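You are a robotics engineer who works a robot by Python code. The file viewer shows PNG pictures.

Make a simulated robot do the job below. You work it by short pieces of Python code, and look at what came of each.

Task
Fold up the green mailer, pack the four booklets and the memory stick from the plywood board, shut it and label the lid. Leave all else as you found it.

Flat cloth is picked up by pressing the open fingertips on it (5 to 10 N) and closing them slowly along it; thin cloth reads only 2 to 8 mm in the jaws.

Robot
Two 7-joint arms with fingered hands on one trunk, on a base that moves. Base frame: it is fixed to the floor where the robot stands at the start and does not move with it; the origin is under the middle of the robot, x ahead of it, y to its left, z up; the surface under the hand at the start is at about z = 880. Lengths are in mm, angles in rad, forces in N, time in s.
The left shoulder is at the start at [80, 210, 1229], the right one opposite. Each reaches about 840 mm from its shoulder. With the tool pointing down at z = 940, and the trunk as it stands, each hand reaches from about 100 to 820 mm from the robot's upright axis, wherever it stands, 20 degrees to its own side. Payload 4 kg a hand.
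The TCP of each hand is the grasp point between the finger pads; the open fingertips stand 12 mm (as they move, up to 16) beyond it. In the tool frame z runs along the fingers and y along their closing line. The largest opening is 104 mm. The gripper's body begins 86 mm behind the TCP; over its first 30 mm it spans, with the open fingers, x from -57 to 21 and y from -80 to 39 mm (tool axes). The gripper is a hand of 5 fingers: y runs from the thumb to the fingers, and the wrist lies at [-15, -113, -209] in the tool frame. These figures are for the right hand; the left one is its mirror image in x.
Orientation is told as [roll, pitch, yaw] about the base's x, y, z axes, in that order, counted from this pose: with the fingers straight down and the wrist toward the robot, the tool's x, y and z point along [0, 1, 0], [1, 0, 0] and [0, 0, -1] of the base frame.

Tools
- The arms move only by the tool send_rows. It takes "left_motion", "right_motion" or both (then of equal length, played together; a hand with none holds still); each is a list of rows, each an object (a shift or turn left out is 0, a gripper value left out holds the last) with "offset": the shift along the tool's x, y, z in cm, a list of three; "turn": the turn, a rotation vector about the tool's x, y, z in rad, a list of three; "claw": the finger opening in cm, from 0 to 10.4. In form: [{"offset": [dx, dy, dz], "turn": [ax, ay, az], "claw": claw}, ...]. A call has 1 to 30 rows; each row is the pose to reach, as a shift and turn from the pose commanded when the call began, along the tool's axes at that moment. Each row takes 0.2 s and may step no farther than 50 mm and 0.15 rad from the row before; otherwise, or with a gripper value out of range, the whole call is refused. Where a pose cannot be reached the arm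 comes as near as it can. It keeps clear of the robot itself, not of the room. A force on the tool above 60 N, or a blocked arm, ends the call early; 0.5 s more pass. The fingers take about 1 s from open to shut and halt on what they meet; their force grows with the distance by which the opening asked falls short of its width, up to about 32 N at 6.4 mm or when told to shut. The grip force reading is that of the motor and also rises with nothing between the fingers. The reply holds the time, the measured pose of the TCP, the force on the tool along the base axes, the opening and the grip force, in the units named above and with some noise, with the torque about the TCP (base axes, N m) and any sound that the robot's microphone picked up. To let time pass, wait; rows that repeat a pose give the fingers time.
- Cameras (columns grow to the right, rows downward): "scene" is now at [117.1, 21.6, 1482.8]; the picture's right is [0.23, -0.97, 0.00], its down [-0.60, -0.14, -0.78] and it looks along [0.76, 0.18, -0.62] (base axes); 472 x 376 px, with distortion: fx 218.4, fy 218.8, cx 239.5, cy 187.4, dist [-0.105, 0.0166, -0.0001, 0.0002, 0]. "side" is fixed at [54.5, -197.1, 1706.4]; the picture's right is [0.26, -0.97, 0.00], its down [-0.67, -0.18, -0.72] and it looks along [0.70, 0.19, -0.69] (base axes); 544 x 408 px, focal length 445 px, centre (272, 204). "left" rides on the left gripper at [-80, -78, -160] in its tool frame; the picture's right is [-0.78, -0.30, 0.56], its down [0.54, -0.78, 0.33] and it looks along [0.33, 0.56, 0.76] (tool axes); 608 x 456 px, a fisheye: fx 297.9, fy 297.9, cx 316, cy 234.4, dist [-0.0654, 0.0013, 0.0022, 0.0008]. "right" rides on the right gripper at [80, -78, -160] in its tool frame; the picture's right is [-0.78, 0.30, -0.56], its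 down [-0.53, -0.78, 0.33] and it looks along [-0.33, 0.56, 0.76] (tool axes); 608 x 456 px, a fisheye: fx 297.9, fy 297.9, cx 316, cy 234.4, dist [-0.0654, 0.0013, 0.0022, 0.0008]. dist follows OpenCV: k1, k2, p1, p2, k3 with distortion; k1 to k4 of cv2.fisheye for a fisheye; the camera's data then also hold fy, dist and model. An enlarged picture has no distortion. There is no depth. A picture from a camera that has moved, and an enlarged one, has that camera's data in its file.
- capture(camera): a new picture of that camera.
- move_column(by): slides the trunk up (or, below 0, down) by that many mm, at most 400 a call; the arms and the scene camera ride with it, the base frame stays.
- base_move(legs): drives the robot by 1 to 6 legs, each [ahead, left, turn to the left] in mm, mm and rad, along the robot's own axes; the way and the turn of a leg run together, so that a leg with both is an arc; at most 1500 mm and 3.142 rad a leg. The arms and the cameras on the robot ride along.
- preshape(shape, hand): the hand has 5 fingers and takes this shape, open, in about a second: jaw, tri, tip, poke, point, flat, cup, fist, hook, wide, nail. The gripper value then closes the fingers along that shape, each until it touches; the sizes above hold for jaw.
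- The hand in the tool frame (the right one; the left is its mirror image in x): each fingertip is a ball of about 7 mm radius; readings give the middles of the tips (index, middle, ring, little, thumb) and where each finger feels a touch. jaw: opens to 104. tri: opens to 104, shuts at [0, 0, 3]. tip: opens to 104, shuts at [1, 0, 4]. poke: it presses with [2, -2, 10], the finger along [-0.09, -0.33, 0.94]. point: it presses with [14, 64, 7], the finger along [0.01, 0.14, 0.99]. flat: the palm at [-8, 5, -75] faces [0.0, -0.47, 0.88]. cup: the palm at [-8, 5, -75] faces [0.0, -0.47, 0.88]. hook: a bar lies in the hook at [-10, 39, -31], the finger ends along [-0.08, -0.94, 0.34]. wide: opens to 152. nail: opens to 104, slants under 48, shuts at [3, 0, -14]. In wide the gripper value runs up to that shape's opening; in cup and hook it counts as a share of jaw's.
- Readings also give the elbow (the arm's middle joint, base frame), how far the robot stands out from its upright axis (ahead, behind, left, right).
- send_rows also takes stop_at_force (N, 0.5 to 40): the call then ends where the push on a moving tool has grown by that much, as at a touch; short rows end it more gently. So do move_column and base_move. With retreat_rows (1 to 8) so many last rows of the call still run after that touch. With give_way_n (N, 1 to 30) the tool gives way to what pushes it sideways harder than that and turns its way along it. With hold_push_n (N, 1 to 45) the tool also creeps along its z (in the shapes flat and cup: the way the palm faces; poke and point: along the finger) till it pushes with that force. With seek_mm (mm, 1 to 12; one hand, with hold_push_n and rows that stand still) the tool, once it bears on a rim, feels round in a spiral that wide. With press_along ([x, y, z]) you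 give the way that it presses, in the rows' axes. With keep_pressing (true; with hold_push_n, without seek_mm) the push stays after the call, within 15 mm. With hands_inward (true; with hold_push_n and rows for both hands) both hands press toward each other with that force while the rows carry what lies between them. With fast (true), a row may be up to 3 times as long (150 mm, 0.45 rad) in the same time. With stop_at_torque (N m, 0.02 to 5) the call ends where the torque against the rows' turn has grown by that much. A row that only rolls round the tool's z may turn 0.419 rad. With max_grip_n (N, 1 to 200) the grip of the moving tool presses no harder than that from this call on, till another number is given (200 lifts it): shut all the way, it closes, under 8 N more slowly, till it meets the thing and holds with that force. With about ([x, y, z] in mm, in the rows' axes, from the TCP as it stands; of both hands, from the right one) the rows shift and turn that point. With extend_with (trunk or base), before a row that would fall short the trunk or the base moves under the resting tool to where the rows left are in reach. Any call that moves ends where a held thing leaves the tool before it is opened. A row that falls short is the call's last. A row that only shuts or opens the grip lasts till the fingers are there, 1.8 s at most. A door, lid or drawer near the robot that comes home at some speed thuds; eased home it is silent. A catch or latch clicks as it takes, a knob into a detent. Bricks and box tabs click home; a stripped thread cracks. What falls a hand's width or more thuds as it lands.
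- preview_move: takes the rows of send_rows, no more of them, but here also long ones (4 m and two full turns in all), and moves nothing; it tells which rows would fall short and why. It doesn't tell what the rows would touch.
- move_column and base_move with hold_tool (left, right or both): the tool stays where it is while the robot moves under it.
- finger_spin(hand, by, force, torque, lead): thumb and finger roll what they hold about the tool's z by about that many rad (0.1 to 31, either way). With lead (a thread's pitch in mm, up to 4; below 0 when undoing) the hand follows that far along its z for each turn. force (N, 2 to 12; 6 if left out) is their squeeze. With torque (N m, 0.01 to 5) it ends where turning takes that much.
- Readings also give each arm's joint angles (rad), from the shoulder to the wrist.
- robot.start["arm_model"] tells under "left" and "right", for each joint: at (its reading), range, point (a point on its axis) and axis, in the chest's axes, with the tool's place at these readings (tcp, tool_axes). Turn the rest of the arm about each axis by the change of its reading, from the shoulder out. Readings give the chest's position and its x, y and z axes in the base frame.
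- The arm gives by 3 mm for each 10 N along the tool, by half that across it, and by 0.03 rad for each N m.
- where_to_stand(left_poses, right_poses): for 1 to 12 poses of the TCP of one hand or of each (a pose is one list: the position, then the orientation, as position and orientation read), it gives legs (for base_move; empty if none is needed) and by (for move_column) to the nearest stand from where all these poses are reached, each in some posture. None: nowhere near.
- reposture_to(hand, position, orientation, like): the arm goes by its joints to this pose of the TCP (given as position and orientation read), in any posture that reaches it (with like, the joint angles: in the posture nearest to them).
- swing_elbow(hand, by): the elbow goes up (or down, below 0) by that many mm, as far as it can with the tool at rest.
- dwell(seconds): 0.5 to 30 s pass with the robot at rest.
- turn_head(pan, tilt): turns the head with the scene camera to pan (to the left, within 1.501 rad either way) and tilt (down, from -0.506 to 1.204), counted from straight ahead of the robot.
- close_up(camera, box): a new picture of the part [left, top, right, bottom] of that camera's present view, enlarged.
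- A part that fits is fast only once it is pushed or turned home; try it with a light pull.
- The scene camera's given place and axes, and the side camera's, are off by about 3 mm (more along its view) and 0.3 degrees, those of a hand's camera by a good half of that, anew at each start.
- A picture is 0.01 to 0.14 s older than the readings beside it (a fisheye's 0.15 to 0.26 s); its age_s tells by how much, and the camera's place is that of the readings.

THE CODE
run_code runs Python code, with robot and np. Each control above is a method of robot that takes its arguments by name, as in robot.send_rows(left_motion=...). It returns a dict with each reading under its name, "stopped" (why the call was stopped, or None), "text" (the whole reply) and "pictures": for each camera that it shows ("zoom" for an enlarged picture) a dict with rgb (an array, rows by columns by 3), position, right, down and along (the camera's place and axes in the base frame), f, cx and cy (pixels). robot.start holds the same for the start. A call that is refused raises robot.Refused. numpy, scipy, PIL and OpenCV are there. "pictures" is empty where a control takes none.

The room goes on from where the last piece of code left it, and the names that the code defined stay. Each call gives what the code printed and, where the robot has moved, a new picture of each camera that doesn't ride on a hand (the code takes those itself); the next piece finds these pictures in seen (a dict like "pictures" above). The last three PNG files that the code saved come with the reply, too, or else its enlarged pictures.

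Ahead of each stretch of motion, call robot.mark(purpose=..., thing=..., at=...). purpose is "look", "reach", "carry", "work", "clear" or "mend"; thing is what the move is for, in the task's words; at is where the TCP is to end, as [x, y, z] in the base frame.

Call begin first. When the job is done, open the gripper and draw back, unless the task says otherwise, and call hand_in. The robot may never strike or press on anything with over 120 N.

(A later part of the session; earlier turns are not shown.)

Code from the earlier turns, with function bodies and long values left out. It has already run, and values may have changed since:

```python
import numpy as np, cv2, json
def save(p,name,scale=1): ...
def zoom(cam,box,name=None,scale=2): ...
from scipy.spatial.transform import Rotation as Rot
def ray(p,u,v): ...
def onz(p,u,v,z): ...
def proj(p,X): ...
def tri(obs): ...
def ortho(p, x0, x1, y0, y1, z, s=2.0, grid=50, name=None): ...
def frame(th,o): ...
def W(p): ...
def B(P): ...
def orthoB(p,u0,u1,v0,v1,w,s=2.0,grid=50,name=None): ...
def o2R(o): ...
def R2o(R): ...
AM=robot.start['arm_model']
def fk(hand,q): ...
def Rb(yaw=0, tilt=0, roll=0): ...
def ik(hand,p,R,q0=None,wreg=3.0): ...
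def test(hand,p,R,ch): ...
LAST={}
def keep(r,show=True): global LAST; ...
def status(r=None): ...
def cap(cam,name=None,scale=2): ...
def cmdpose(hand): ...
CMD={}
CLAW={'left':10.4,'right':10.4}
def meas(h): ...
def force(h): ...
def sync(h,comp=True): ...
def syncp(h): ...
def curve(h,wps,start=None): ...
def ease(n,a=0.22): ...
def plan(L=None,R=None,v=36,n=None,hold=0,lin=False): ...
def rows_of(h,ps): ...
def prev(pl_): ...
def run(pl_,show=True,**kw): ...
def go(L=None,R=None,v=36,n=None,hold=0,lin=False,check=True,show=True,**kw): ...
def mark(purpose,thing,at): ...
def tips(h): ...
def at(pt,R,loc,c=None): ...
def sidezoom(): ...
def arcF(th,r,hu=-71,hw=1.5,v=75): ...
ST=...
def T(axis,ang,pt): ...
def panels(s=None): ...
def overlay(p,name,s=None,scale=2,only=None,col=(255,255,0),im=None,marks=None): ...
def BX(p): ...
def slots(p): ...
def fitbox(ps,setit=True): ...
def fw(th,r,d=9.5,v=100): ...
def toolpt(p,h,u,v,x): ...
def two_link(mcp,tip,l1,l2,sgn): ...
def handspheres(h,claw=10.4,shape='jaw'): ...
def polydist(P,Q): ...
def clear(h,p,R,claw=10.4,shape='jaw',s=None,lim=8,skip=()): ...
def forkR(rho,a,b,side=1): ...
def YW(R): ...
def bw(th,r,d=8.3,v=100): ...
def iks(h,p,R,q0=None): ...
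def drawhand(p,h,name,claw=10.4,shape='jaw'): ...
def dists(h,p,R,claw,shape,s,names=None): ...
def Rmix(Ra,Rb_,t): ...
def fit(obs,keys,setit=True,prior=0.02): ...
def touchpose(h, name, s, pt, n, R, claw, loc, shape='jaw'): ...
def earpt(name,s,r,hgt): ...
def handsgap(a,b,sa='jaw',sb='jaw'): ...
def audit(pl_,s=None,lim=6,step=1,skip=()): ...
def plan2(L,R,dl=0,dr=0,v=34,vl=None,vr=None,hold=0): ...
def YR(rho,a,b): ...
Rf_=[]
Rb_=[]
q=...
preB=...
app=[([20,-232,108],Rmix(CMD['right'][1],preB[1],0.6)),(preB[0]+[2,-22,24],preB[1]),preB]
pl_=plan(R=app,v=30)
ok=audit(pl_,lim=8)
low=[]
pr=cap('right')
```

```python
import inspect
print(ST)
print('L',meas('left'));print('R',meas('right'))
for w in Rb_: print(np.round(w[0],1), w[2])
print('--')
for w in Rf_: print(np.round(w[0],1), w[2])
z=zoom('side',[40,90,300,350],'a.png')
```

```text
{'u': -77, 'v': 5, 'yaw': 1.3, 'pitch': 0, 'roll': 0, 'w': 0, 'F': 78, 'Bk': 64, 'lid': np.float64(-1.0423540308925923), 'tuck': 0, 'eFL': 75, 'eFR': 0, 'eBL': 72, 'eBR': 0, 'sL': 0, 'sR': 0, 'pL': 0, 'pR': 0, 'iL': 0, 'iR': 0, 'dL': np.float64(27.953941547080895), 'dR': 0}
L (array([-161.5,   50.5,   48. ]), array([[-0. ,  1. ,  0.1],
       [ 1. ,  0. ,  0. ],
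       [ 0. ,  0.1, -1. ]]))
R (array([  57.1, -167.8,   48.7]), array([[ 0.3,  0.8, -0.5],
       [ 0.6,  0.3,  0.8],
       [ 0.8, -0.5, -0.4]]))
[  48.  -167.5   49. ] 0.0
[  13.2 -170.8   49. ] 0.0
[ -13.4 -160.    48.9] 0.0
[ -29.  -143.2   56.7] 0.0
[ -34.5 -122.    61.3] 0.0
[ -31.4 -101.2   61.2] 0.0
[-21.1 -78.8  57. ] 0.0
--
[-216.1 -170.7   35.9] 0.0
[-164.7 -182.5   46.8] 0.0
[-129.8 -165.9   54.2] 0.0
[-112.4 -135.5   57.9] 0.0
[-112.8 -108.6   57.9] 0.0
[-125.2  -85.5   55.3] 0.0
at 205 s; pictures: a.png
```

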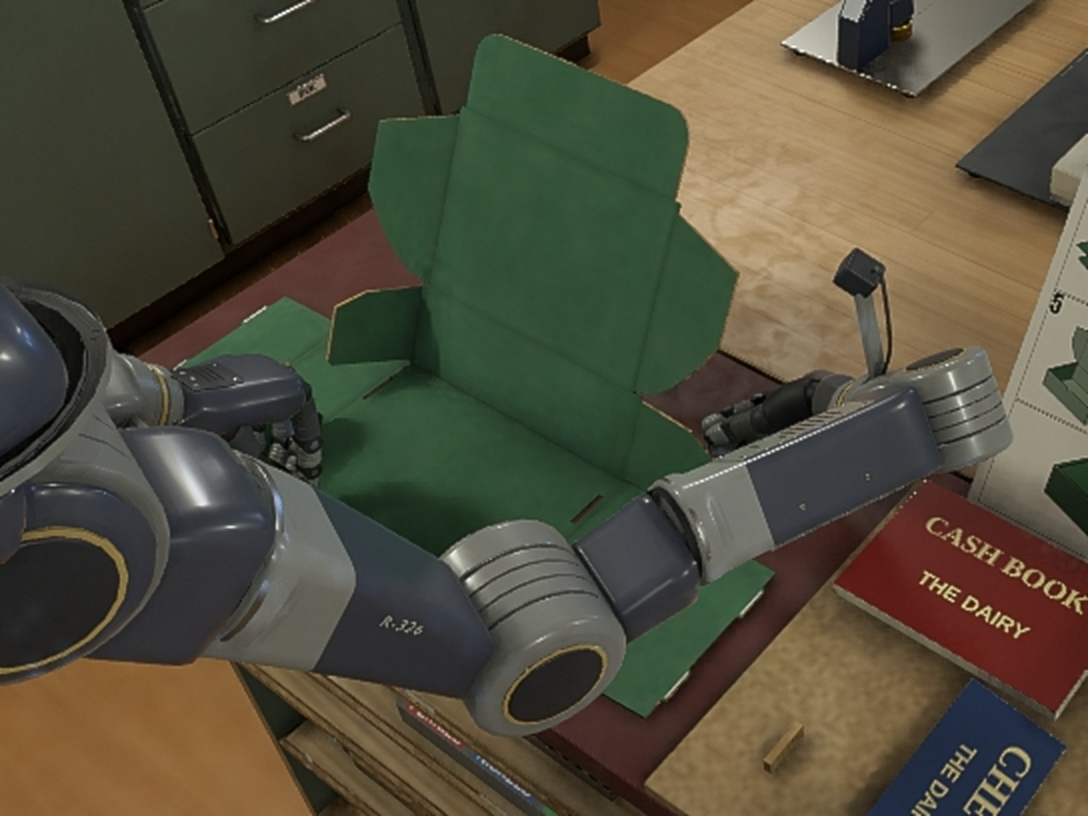

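```python
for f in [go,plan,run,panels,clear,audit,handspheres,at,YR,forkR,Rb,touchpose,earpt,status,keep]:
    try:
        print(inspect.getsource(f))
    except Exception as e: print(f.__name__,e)
overlay(z,'a.png')
p=cap('right','b.png')
overlay(p,'b.png')
pl_=plan(R=Rb_,v=20,hold=1)
print(type(pl_), pl_.keys() if hasattr(pl_,'keys') else len(pl_))
print(prev(pl_))
print({k:np.round(np.array(v[0]) if isinstance(v,tuple) else v,1).tolist() if not isinstance(v,dict) else v for k,v in panels().items()})
```

```text
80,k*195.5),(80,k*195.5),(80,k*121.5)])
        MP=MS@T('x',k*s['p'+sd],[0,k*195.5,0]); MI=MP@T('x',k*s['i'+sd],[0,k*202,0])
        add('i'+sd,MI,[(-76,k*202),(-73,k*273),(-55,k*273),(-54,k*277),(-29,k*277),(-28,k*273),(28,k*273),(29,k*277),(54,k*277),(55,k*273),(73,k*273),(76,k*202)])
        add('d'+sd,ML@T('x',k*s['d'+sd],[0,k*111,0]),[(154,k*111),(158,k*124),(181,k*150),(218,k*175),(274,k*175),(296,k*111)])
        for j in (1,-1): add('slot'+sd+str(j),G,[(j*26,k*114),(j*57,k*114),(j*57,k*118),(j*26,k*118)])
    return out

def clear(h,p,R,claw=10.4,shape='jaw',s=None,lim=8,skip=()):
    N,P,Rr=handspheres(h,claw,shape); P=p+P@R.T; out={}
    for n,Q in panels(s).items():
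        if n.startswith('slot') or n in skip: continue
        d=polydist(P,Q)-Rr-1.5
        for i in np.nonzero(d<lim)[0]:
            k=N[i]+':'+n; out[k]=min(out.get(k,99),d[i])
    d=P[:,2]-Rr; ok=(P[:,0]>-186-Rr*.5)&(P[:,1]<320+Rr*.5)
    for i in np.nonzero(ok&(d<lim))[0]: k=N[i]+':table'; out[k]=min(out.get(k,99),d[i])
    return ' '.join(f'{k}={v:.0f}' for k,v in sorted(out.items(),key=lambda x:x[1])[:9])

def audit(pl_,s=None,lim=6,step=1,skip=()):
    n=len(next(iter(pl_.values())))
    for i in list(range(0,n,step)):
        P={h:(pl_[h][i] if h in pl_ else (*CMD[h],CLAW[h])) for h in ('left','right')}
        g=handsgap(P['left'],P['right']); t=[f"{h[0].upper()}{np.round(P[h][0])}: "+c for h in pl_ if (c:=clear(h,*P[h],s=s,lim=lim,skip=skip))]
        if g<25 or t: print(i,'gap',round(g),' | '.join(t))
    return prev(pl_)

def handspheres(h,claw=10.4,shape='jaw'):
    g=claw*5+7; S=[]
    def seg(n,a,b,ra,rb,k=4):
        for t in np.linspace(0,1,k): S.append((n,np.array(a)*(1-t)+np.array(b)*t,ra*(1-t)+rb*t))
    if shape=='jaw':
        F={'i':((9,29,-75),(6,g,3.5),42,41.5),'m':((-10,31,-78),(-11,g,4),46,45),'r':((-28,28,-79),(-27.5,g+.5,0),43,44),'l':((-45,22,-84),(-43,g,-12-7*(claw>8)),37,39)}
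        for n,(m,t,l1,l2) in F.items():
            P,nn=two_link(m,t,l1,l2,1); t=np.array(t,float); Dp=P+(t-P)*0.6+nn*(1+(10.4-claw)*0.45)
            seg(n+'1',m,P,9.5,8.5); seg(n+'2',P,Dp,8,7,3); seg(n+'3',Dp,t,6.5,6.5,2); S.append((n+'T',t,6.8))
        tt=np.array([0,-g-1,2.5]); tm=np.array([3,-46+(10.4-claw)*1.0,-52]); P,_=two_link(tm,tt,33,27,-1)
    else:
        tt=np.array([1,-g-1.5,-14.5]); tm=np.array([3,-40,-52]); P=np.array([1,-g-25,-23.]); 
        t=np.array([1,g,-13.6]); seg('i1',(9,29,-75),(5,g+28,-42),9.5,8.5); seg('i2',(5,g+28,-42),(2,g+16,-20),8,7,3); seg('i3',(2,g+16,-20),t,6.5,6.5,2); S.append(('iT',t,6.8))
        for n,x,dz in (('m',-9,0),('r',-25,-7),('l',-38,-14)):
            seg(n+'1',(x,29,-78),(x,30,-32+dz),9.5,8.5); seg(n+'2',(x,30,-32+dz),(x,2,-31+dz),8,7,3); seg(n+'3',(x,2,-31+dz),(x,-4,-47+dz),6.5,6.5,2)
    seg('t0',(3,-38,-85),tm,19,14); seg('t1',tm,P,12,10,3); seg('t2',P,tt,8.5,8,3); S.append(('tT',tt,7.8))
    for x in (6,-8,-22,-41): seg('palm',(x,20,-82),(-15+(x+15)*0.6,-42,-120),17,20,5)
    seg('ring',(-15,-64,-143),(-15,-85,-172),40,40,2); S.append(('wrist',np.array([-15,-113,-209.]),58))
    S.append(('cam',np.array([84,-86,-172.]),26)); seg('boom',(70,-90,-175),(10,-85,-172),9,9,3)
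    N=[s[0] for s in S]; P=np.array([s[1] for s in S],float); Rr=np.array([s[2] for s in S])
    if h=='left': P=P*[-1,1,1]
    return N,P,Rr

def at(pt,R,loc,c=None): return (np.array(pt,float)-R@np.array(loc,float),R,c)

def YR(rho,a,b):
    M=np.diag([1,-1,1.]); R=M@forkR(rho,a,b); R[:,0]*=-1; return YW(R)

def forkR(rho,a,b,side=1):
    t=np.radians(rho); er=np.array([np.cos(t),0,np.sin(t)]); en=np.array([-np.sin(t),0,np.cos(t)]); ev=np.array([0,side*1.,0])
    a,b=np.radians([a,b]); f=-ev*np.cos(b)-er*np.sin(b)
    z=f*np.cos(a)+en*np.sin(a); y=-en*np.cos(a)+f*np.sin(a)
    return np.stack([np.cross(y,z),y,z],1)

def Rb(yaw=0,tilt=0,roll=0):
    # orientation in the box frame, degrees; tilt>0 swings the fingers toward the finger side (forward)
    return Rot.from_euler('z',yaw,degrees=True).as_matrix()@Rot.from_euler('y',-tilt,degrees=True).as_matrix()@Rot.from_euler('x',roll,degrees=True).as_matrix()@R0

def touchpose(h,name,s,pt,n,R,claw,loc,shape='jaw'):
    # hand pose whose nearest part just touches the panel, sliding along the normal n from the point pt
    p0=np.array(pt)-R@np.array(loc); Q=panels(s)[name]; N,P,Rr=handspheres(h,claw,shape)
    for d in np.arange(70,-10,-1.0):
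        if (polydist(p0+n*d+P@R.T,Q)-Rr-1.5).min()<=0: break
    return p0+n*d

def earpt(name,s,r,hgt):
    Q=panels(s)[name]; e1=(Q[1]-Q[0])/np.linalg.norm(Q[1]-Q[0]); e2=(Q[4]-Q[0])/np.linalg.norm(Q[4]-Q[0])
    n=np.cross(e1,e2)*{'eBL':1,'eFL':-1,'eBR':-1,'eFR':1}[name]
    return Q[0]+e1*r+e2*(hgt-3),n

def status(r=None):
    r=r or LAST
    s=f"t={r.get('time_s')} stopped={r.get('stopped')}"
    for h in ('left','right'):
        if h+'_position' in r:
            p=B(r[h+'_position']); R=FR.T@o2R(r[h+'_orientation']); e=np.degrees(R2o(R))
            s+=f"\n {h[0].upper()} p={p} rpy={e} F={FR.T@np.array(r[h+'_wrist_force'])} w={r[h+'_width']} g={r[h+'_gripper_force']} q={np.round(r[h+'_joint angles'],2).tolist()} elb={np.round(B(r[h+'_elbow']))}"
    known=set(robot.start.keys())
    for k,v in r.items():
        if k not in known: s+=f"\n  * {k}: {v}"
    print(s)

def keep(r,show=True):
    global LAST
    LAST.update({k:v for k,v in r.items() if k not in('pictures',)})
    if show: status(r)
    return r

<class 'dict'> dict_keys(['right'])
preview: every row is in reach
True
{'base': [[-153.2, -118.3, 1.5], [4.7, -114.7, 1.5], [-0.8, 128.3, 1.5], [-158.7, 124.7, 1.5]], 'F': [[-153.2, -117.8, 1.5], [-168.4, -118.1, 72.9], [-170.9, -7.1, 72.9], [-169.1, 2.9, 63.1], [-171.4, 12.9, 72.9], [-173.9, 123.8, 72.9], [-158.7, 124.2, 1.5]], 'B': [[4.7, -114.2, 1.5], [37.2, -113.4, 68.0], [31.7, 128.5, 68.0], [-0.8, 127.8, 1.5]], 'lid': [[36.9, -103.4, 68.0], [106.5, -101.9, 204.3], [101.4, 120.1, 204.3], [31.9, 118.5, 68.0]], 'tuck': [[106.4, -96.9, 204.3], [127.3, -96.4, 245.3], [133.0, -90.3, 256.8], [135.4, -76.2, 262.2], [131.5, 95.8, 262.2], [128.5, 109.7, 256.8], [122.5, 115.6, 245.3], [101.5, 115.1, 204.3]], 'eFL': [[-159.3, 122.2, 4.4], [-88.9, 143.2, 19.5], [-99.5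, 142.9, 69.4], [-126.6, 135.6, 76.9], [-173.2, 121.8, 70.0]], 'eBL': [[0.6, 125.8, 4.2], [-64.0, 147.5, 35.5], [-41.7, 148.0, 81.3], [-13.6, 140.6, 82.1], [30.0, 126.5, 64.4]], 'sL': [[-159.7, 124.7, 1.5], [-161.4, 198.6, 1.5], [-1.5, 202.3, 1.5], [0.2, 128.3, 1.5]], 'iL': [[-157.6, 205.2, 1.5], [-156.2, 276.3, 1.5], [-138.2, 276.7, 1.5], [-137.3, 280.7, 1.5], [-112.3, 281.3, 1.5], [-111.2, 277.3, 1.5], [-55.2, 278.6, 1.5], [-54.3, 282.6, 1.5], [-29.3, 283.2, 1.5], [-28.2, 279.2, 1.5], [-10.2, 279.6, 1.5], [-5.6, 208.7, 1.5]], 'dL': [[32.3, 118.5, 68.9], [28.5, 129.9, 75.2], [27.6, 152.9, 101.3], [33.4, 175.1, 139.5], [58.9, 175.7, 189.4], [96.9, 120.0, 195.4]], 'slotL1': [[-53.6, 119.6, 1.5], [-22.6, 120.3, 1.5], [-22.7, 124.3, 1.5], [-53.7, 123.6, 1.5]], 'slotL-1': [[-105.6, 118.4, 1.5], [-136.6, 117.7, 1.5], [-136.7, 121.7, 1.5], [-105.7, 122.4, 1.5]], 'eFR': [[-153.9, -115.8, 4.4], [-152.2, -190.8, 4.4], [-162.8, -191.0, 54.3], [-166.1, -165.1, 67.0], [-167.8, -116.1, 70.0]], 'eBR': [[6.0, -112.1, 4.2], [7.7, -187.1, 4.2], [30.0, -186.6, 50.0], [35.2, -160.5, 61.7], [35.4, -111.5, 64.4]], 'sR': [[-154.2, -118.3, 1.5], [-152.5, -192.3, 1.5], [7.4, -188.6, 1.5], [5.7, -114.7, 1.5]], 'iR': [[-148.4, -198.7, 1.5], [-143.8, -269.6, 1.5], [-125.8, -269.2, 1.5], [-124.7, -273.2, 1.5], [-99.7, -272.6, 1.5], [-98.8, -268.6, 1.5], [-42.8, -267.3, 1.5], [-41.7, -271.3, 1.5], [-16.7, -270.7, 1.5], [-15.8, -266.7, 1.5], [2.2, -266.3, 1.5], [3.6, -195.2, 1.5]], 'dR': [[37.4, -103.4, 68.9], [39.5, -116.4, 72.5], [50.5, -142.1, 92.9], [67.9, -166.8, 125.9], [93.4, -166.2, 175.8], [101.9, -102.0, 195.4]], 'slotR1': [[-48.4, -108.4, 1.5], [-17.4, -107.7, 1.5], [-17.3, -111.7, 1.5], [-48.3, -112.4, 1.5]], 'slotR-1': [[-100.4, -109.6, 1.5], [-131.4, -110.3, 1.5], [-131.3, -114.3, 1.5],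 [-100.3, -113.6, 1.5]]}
at 209 s; pictures: scene, side, a.png, b.png
```

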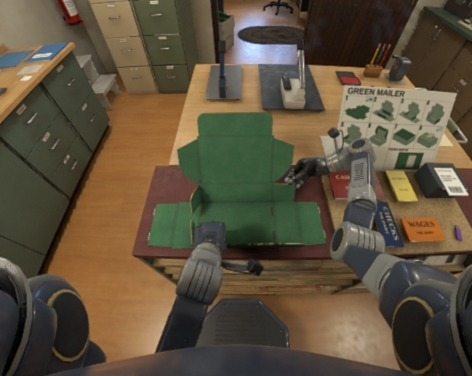

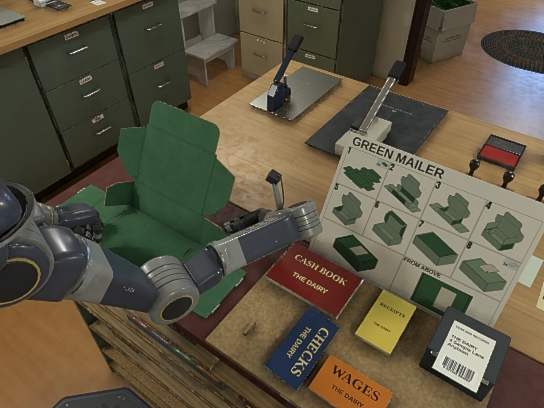

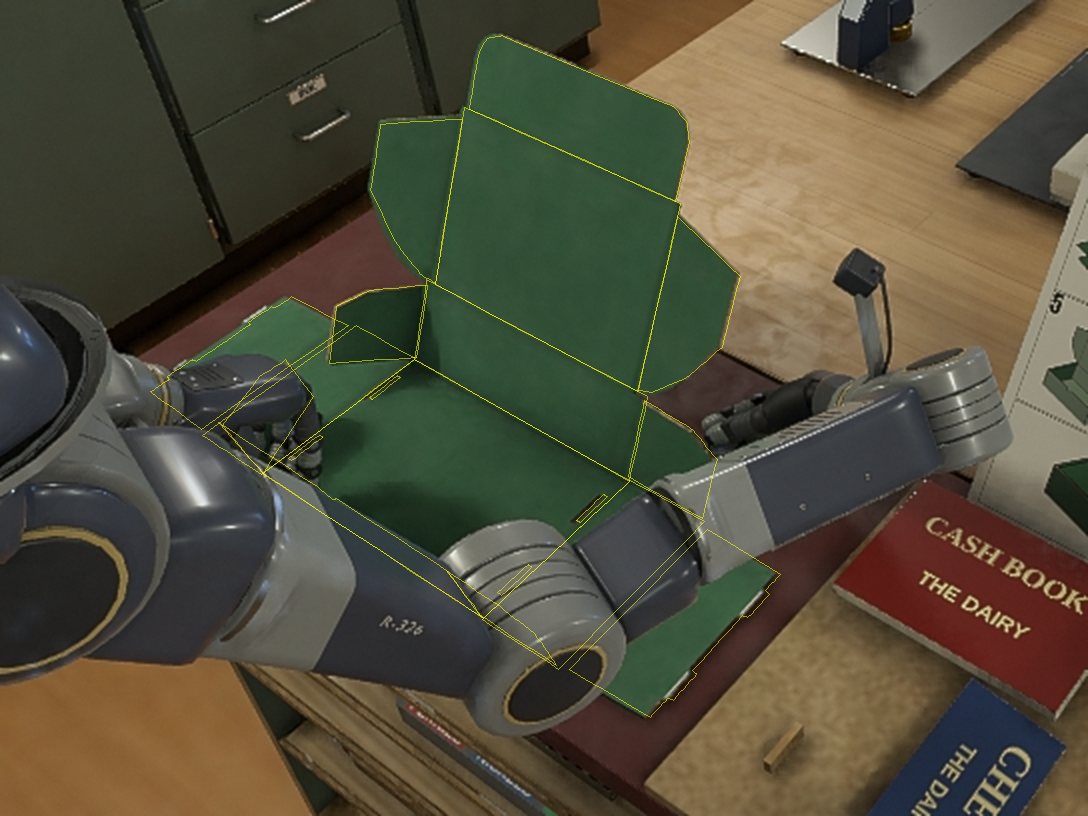

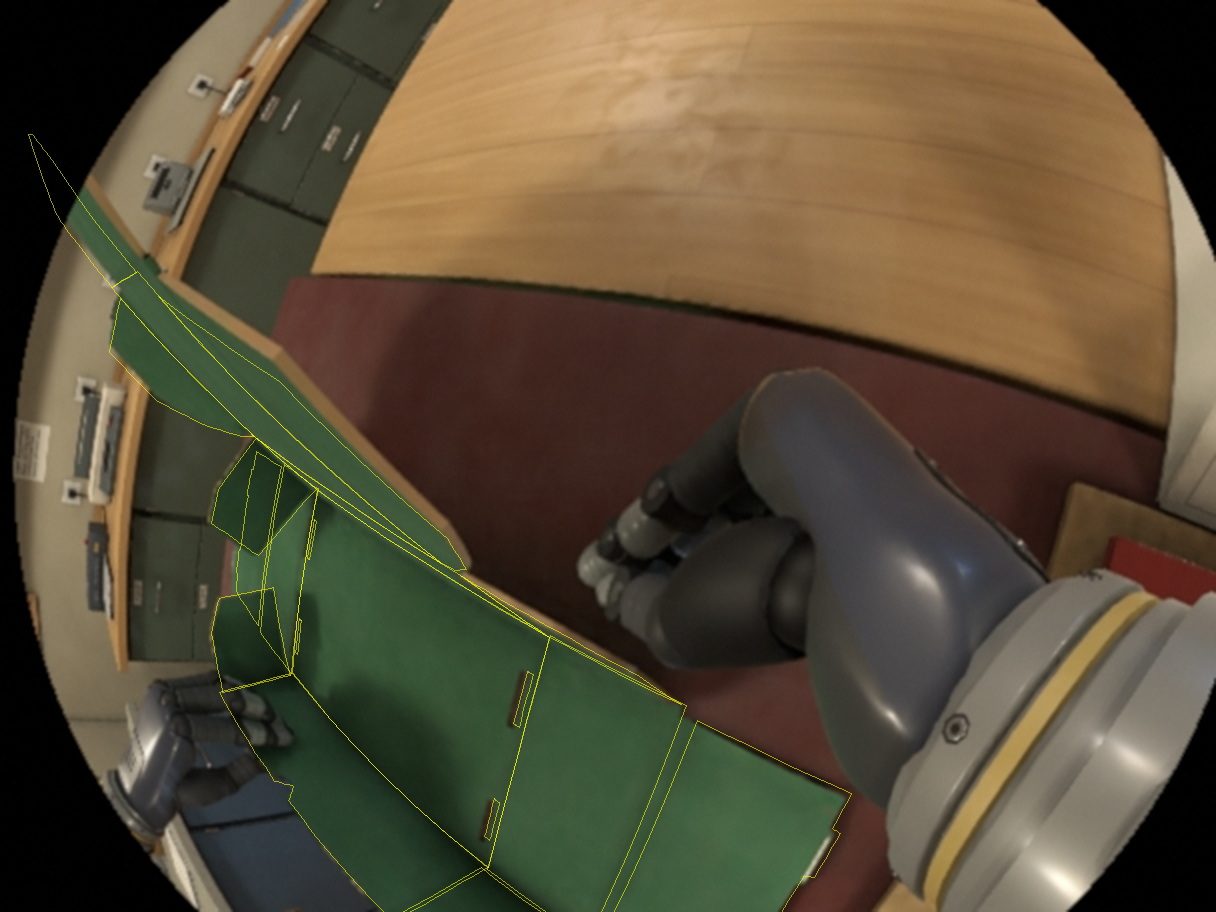

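```python
mark('work','back right ear of the mailer',Rb_[-1][0])
r=go(R=Rb_,v=20,hold=1)
z=zoom('side',[40,90,300,350],'a.png')
p=cap('right','b.png')
```

```text
preview: every row is in reach
t=214.7 stopped=None
 L p=[-162.2   51.3   48.8] rpy=[ 0.  -6.6  1.1] F=[-0.2 -0.2 11. ] w=0.0 g=32.2 q=[0.39, -0.68, -0.87, 2.17, -0.77, -0.95, 0.38] elb=[-585.  141.  197.]
 R p=[-21.3 -80.6  58.3] rpy=[32.6 -2.7 -7. ] F=[-0.8 -0.4 -0.2] w=0.0 g=5.7 q=[-0.0, -0.09, -0.1, 1.92, 0.32, -1.02, 0.36] elb=[-440. -220.  122.]
  * left_still pressing with: 11
  * left_touch: [[-5.6, -3.1, 4.7], [9.7, -3.0, 4.6], [27.9, -4.4, 0.3], [42.6, -5.5, -12.2], [-0.8, -5.5, 1.6]]
  * right joints allow a turn about the tool's z of: [1.396, -3.665]
at 215 s; pictures: scene, side, a.png, b.png
```

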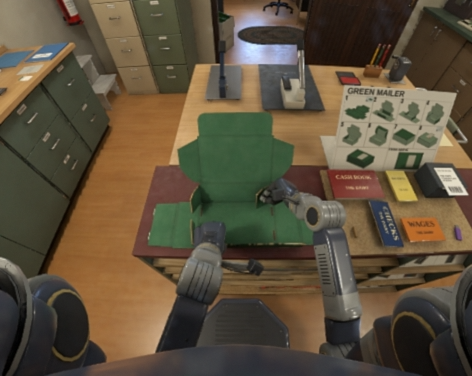

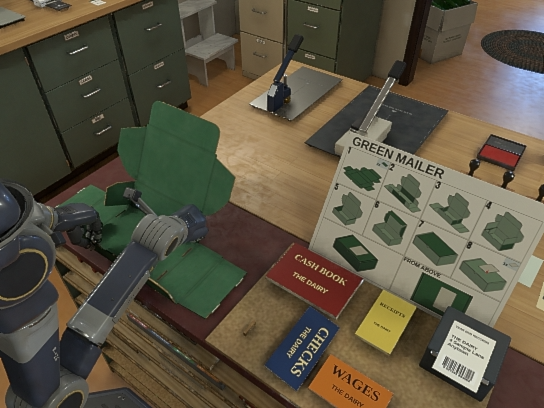

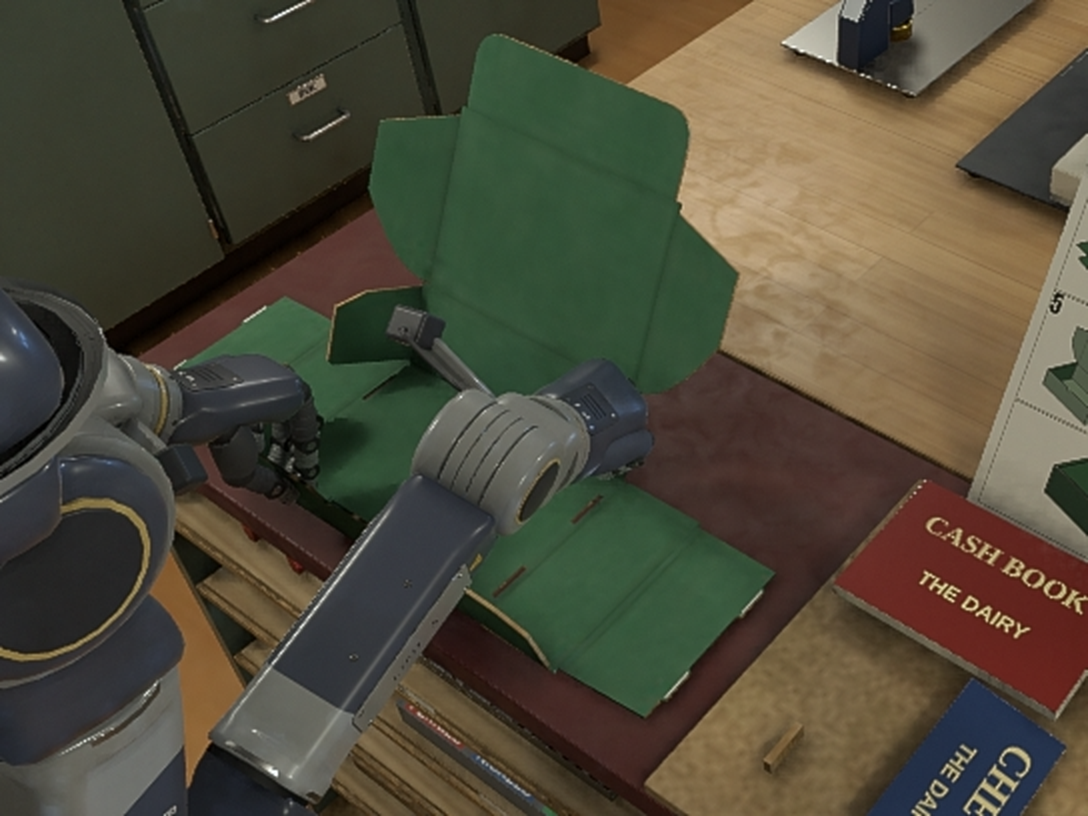

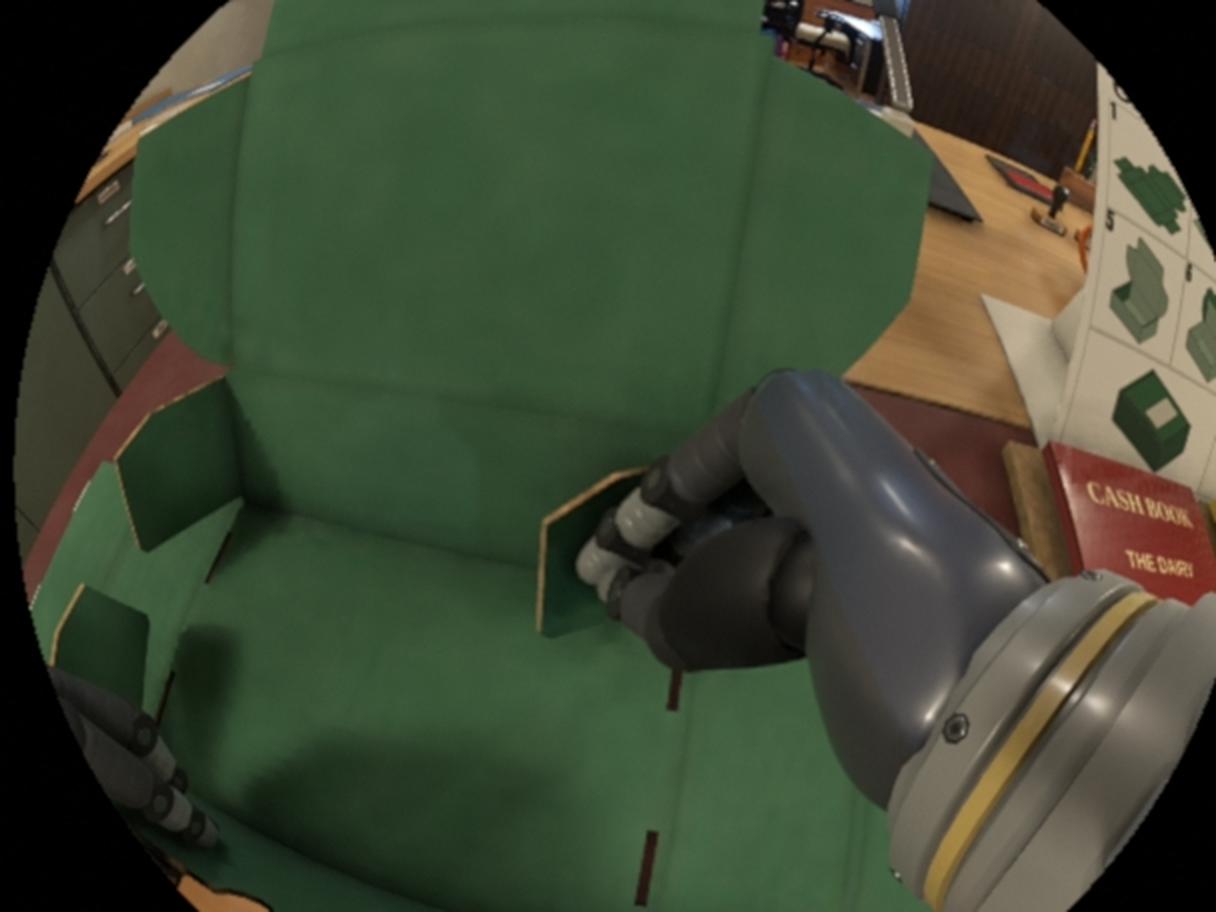

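```python
ST['eBR']=72
Ra=Rb_[-1][1]; Rf0=Rf_[0][1]
print(np.round(np.degrees(R2o(Ra)),1),[np.round(np.degrees(R2o(w[1])),1) for w in Rf_])
hop=[(np.array([-45,-125,62.]),Rmix(Ra,Rf0,0.1),0),(np.array([-90,-165,90.]),Rmix(Ra,Rf0,0.4),0),(np.array([-170,-175,104.]),Rmix(Ra,Rf0,0.8),0),(np.array([-226,-172,82.]),Rf0,0),(np.array([-226,-170,48.]),Rf0,0)]
pl_=plan(R=hop,v=34)
audit(pl_,lim=10)
print(len(pl_['right']))
```

```text
[32.5 -2.6 -6.8] [array([22. ,  0. , 23.3]), array([22. ,  0. , 23.3]), array([22. ,  0. , 26.3]), array([22. ,  0. , 31.3]), array([22. ,  0. , 36.3]), array([22. ,  0. , 41.3])]
0 gap 110 R[-26. -90.  57.]: r2:eBR=-8 r3:eBR=-8 m1:eBR=-6 m2:eBR=-5 lT:eBR=-2 l3:eBR=-2 r1:eBR=2 rT:eBR=3 l2:eBR=8
1 gap 112 R[ -36. -111.   59.]: m2:eBR=-8 m3:eBR=-8 rT:eBR=-3 r3:eBR=-3 i1:eBR=2 i2:eBR=2 m1:eBR=2 mT:eBR=2 r2:eBR=7
2 gap 118 R[ -53. -136.   66.]: i2:eBR=-8 i3:eBR=-8 mT:eBR=-1 m3:eBR=-1 iT:eBR=-0 t2:eBR=6 tT:eBR=6 m2:eBR=8
preview: every row is in reach
11
at 215 s; pictures: scene, side
```

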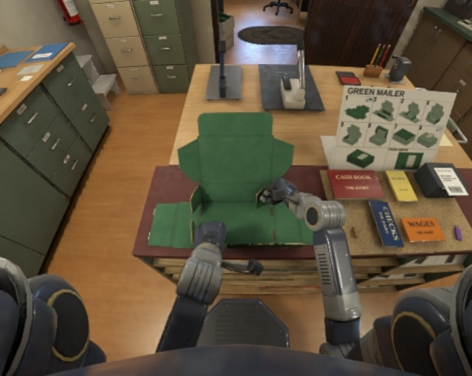

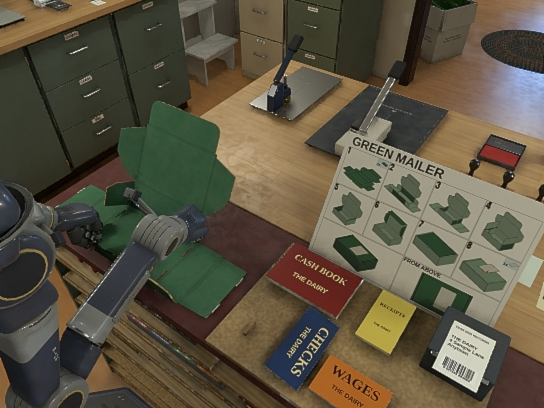

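```python
mark('reach','front right ear of the mailer',hop[-1][0])
r=run(pl_)
z=zoom('side',[40,90,300,350],'a.png'); overlay(z,'a.png')
p=cap('right','b.png'); overlay(p,'b.png')
```

```text
t=217.4 stopped=None
 L p=[-162.7   51.2   48.7] rpy=[ 0.  -6.6  1.1] F=[-0.1 -0.6 10.2] w=0.0 g=31.6 q=[0.39, -0.68, -0.87, 2.17, -0.77, -0.96, 0.38] elb=[-584.  141.  195.]
 R p=[-228.7 -169.5   46.3] rpy=[22.1  0.2 23.6] F=[-0.8 -1.  -0.6] w=0.0 g=5.4 q=[0.26, -0.54, 0.27, 2.24, 0.85, -1.53, -0.71] elb=[-559. -169.  172.]
  * left_still pressing with: 11
  * left_touch: [[-5.7, -3.3, 3.7], [9.9, -2.6, 3.8], [26.8, -4.1, 0.5], [41.6, -5.1, -11.5], [-1.0, -5.6, 2.7]]
  * right joints allow a turn about the tool's z of: [0.698, -0.873]
at 217 s; pictures: scene, side, a.png, b.png
```

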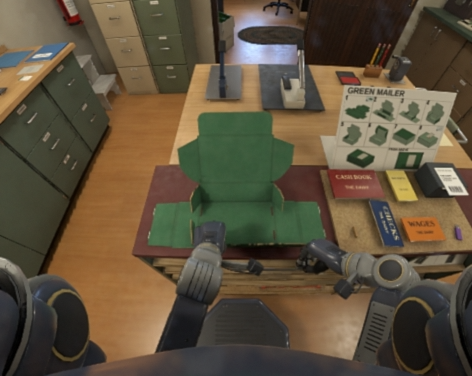

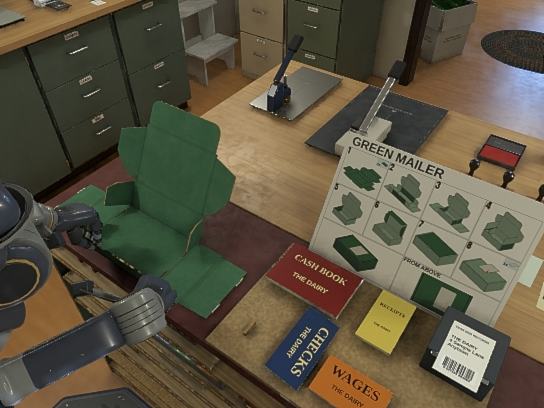

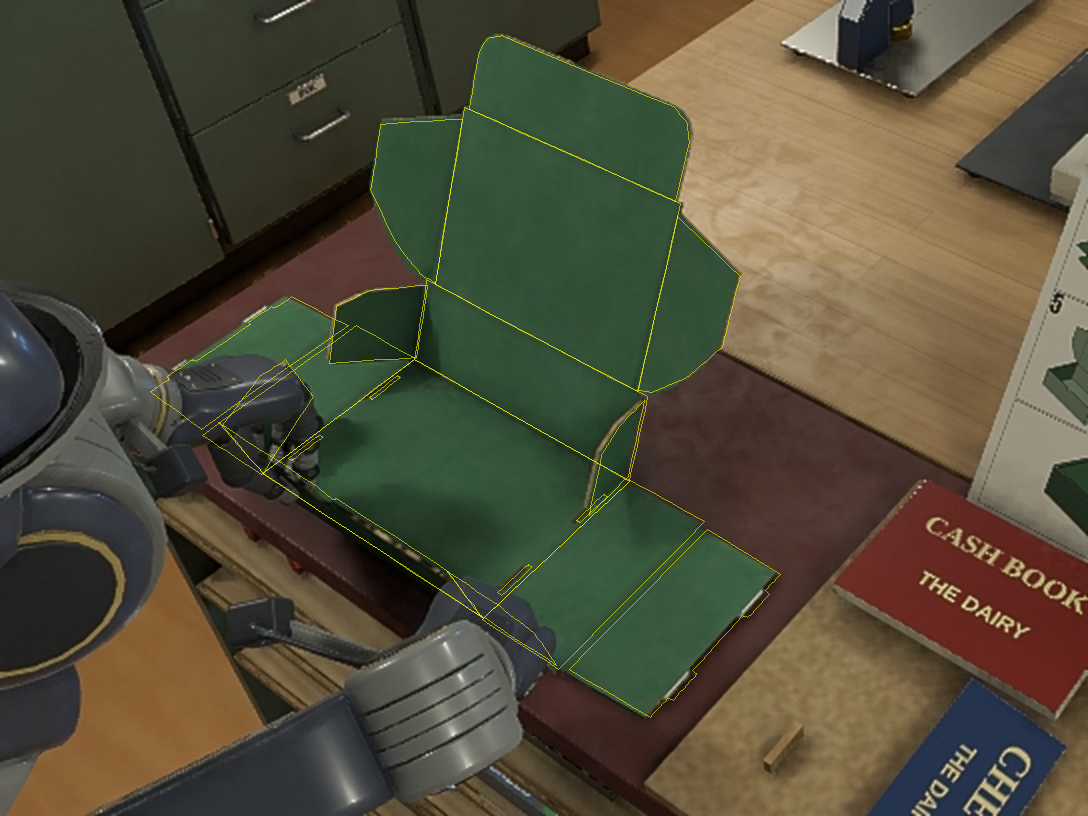

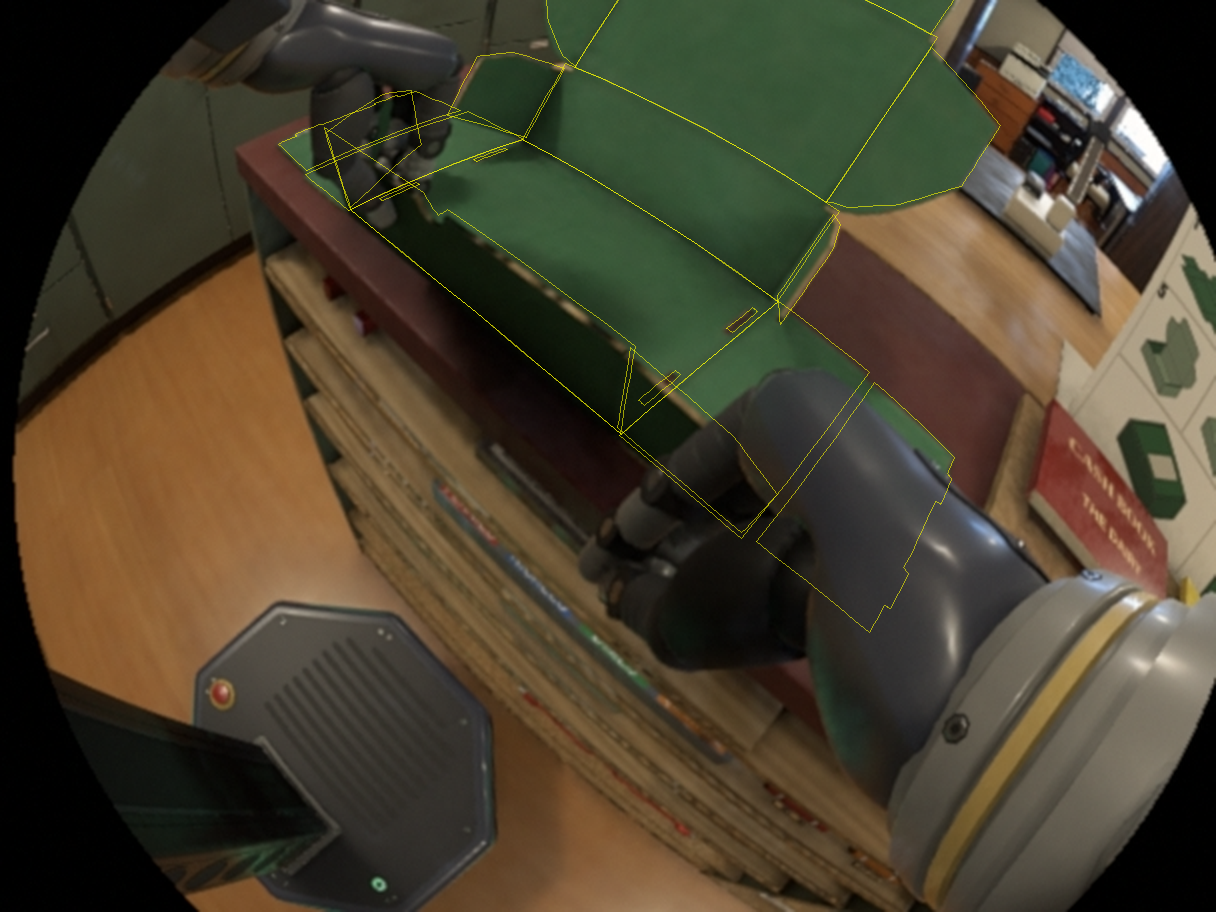

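```python
sw=[(np.array([-208,-173,45.]),Rf_[0][1],0)]+Rf_[1:]
pl_=plan(R=sw,v=22,hold=1)
audit(pl_,lim=5,skip=('eFR',))
mark('work','front right ear of the mailer',sw[-1][0])
r=run(pl_)
z=zoom('side',[40,90,300,350],'a.png')
p=cap('right','b.png'); overlay(p,'b.png',{'eFR':142})
```

```text
preview: every row is in reach
t=220.1 stopped=None
 L p=[-162.4   51.2   48.7] rpy=[ 0.  -6.5  1.1] F=[-1.6 -0.4 10.8] w=0.0 g=31.5 q=[0.39, -0.68, -0.87, 2.17, -0.77, -0.96, 0.38] elb=[-584.  141.  195.]
 R p=[-125.6  -86.3   54.6] rpy=[22.1  0.3 41.3] F=[ 0.5 -0.9  0. ] w=0.0 g=6.5 q=[0.0, -0.03, 0.04, 1.96, 0.69, -1.62, -0.49] elb=[-423. -217.  119.]
  * left_still pressing with: 11
  * left_touch: [[-6.3, -2.6, 4.2], [10.4, -3.4, 3.6], [27.0, -4.1, -0.7], [42.5, -4.5, -11.7], [-0.3, -7.0, 2.5]]
  * right joints allow a turn about the tool's z of: [1.396, -3.142]
at 220 s; pictures: scene, side, a.png, b.png
```

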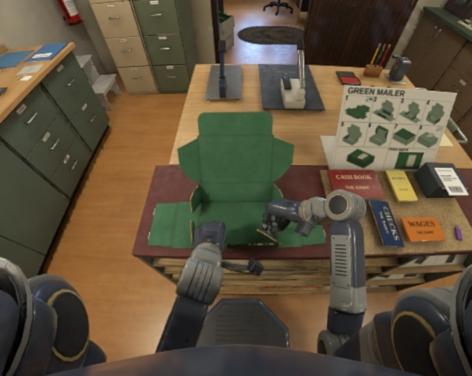

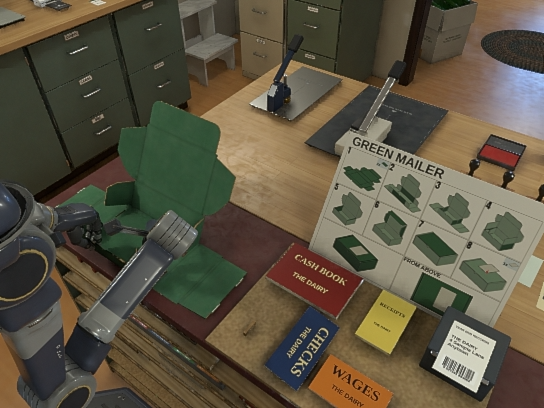

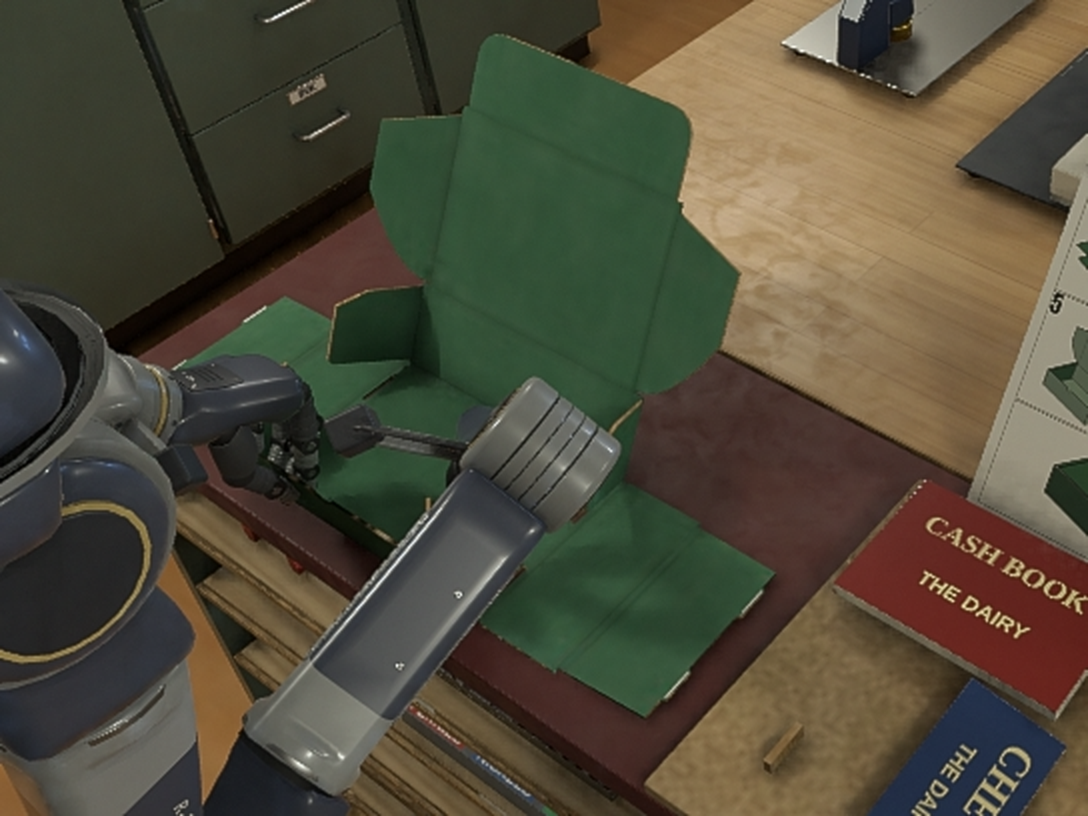

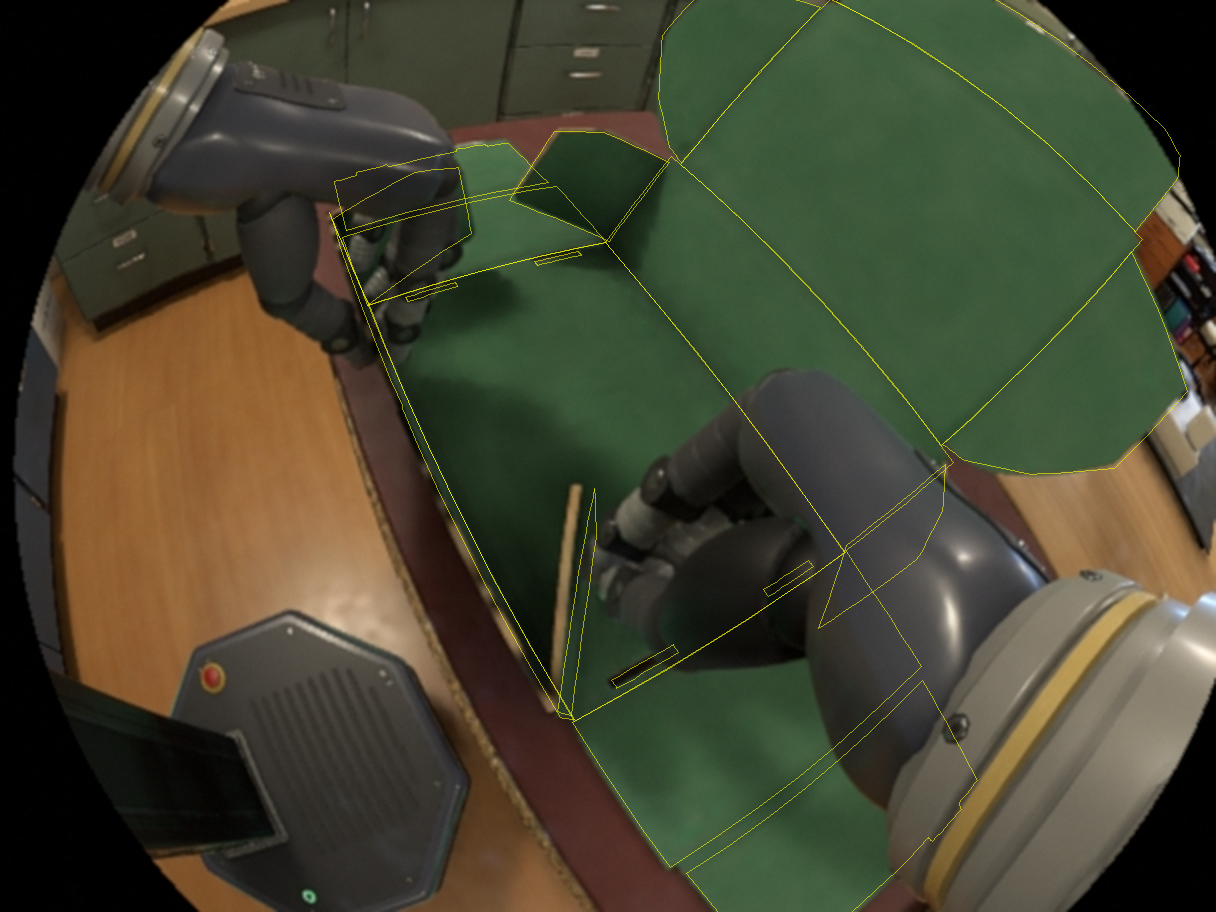

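```python
ST['eFR']=74
print(CMD['left'][0],CLAW)
def wingpose(h,s,w,tilt,claw,yaw=90,ul=-8,part='finger',st=None):
    # pose from the middle fingertip (or thumb / tcp) at outward distance s from the side hinge and height w; ul = box-local u of the TCP
    S={**ST,**(st or {})}; k=-1 if h=='right' else 1
    Rz=Rot.from_euler('z',S['yaw'],degrees=True).as_matrix()
    R=Rz@Rb(-k*yaw,tilt); g=claw*5+7
    loc={'finger':(0,g,4),'thumb':(0,-g-1,2.5),'tcp':(0,0,0)}[part]
    pt=np.array([S['u'],S['v'],0])+Rz@np.array([ul,k*(121.5+s),w])
    return (pt-R@np.array(loc,float),R,claw)
for a in [(175,75,35,2),(110,40,40,2),(85,60,42,4),(60,88,45,5.5),(30,103,45,6),(-5,110,45,6),(-28,104,45,6),(-43,92,42,5.5),(-35,55,20,3),(-14,40,0,0.9)]:
    for yaw in (90,80):
        P=wingpose('right',*a,yaw=yaw,st={'v':25})
        print(a,yaw,np.round(P[0]),'wrist',np.round(P[0]+P[1]@np.array([-15,-113,-209])))
```

```text
[-161.8   53.3   43.2] {'left': 0.0, 'right': 0.0}
(175, 75, 35, 2) 90 [ -78. -288.   69.] wrist [ -58. -500.  175.]
(175, 75, 35, 2) 80 [ -81. -288.   69.] wrist [ -98. -500.  175.]
(110, 40, 40, 2) 90 [ -79. -222.   32.] wrist [ -59. -443.  120.]
(110, 40, 40, 2) 80 [ -82. -222.   32.] wrist [-101. -443.  120.]
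(85, 60, 42, 4) 90 [ -80. -204.   45.] wrist [ -60. -428.  125.]
(85, 60, 42, 4) 80 [ -84. -204.   45.] wrist [-103. -428.  125.]
(60, 88, 45, 5.5) 90 [ -80. -184.   66.] wrist [ -60. -411.  134.]
(60, 88, 45, 5.5) 80 [ -85. -184.   66.] wrist [-105. -411.  134.]
(30, 103, 45, 6) 90 [ -81. -156.   80.] wrist [ -61. -383.  148.]
(30, 103, 45, 6) 80 [ -86. -155.   80.] wrist [-106. -383.  148.]
(-5, 110, 45, 6) 90 [ -82. -121.   87.] wrist [ -62. -348.  155.]
(-5, 110, 45, 6) 80 [ -87. -120.   87.] wrist [-106. -348.  155.]
(-28, 104, 45, 6) 90 [-82. -98.  81.] wrist [ -62. -325.  149.]
(-28, 104, 45, 6) 80 [-87. -97.  81.] wrist [-107. -325.  149.]
(-43, 92, 42, 5.5) 90 [-83. -82.  72.] wrist [ -63. -305.  152.]
(-43, 92, 42, 5.5) 80 [-87. -82.  72.] wrist [-107. -305.  152.]
(-35, 55, 20, 3) 90 [-83. -84.  51.] wrist [ -64. -261.  209.]
(-35, 55, 20, 3) 80 [-86. -83.  51.] wrist [ -98. -261.  209.]
(-14, 40, 0, 0.9) 90 [-82. -94.  44.] wrist [ -65. -207.  253.]
(-14, 40, 0, 0.9) 80 [-84. -94.  44.] wrist [ -87. -208.  253.]
at 220 s; pictures: none, as the robot has not moved
```

```python
seq=[(175,75,35,2),(110,40,40,2),(85,60,42,4),(60,88,45,5.5),(30,103,45,6),(-5,110,45,6),(-28,104,45,6),(-43,92,42,5.5),(-35,55,20,3),(-14,40,0,0.9)]
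q=np.array(LAST['right_joint angles'])
print(AM['right']['range'])
for a in seq:
    P=wingpose('right',*a,yaw=90,st={'v':25}); q,t=iks('right',P[0],P[1],q); print(a,t)
wps=[(np.array([-100,-150,62.]),Rb(50,25),0),(np.array([-88,-230,72.]),Rb(75,30),1)]+[wingpose('right',*a,yaw=90,st={'v':25}) for a in seq]
pl_=plan(R=wps,v=36); print(len(pl_['right'])); prev(pl_)
```

```text
[[-1.8675, 1.8675], [-1.15192, 2.16421], [-2.56563, 2.56563], [0.03491, 2.56563], [-2.86234, 2.86234], [-2.00713, 2.00713], [-3.00197, 3.00197]]
(175, 75, 35, 2) ik 0/0.00 q=[1.1, 0.6, -0.8, 1.0, 1.6, -2.0, -1.8] elb=[-332. -376.  169.] wr=[ -58. -500.  175.]
(110, 40, 40, 2) ik 0/0.00 q=[1.0, 0.5, -0.8, 1.0, 1.6, -1.9, -1.8] elb=[-341. -342.  149.] wr=[ -59. -443.  119.]
(85, 60, 42, 4) ik 0/0.00 q=[1.0, 0.5, -0.8, 1.1, 1.7, -1.9, -1.8] elb=[-344. -334.  145.] wr=[ -60. -428.  124.]
(60, 88, 45, 5.5) ik 0/0.00 q=[1.0, 0.4, -0.8, 1.2, 1.7, -1.9, -1.7] elb=[-348. -325.  141.] wr=[ -60. -412.  134.]
(30, 103, 45, 6) ik 0/0.00 q=[1.0, 0.4, -0.8, 1.3, 1.7, -1.8, -1.6] elb=[-353. -314.  136.] wr=[ -61. -383.  147.]
(-5, 110, 45, 6) ik 0/0.00 q=[1.0, 0.3, -0.8, 1.3, 1.7, -1.8, -1.6] elb=[-357. -301.  131.] wr=[ -62. -348.  154.]
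(-28, 104, 45, 6) ik 0/0.00 q=[0.9, 0.3, -0.8, 1.4, 1.7, -1.7, -1.6] elb=[-360. -293.  129.] wr=[ -62. -325.  148.]
(-43, 92, 42, 5.5) ik 0/0.00 q=[0.9, 0.3, -0.9, 1.4, 1.6, -1.7, -1.6] elb=[-362. -289.  128.] wr=[ -63. -306.  151.]
(-35, 55, 20, 3) ik 0/0.00 q=[0.9, 0.3, -1.0, 1.6, 1.3, -1.6, -1.4] elb=[-352. -298.  131.] wr=[ -64. -262.  209.]
(-14, 40, 0, 0.9) ik 0/0.00 q=[0.8, 0.4, -1.0, 1.7, 1.0, -1.6, -1.1] elb=[-323. -314.  142.] wr=[ -65. -207.  253.]
29
preview: every row is in reach
at 220 s; pictures: scene, side
```

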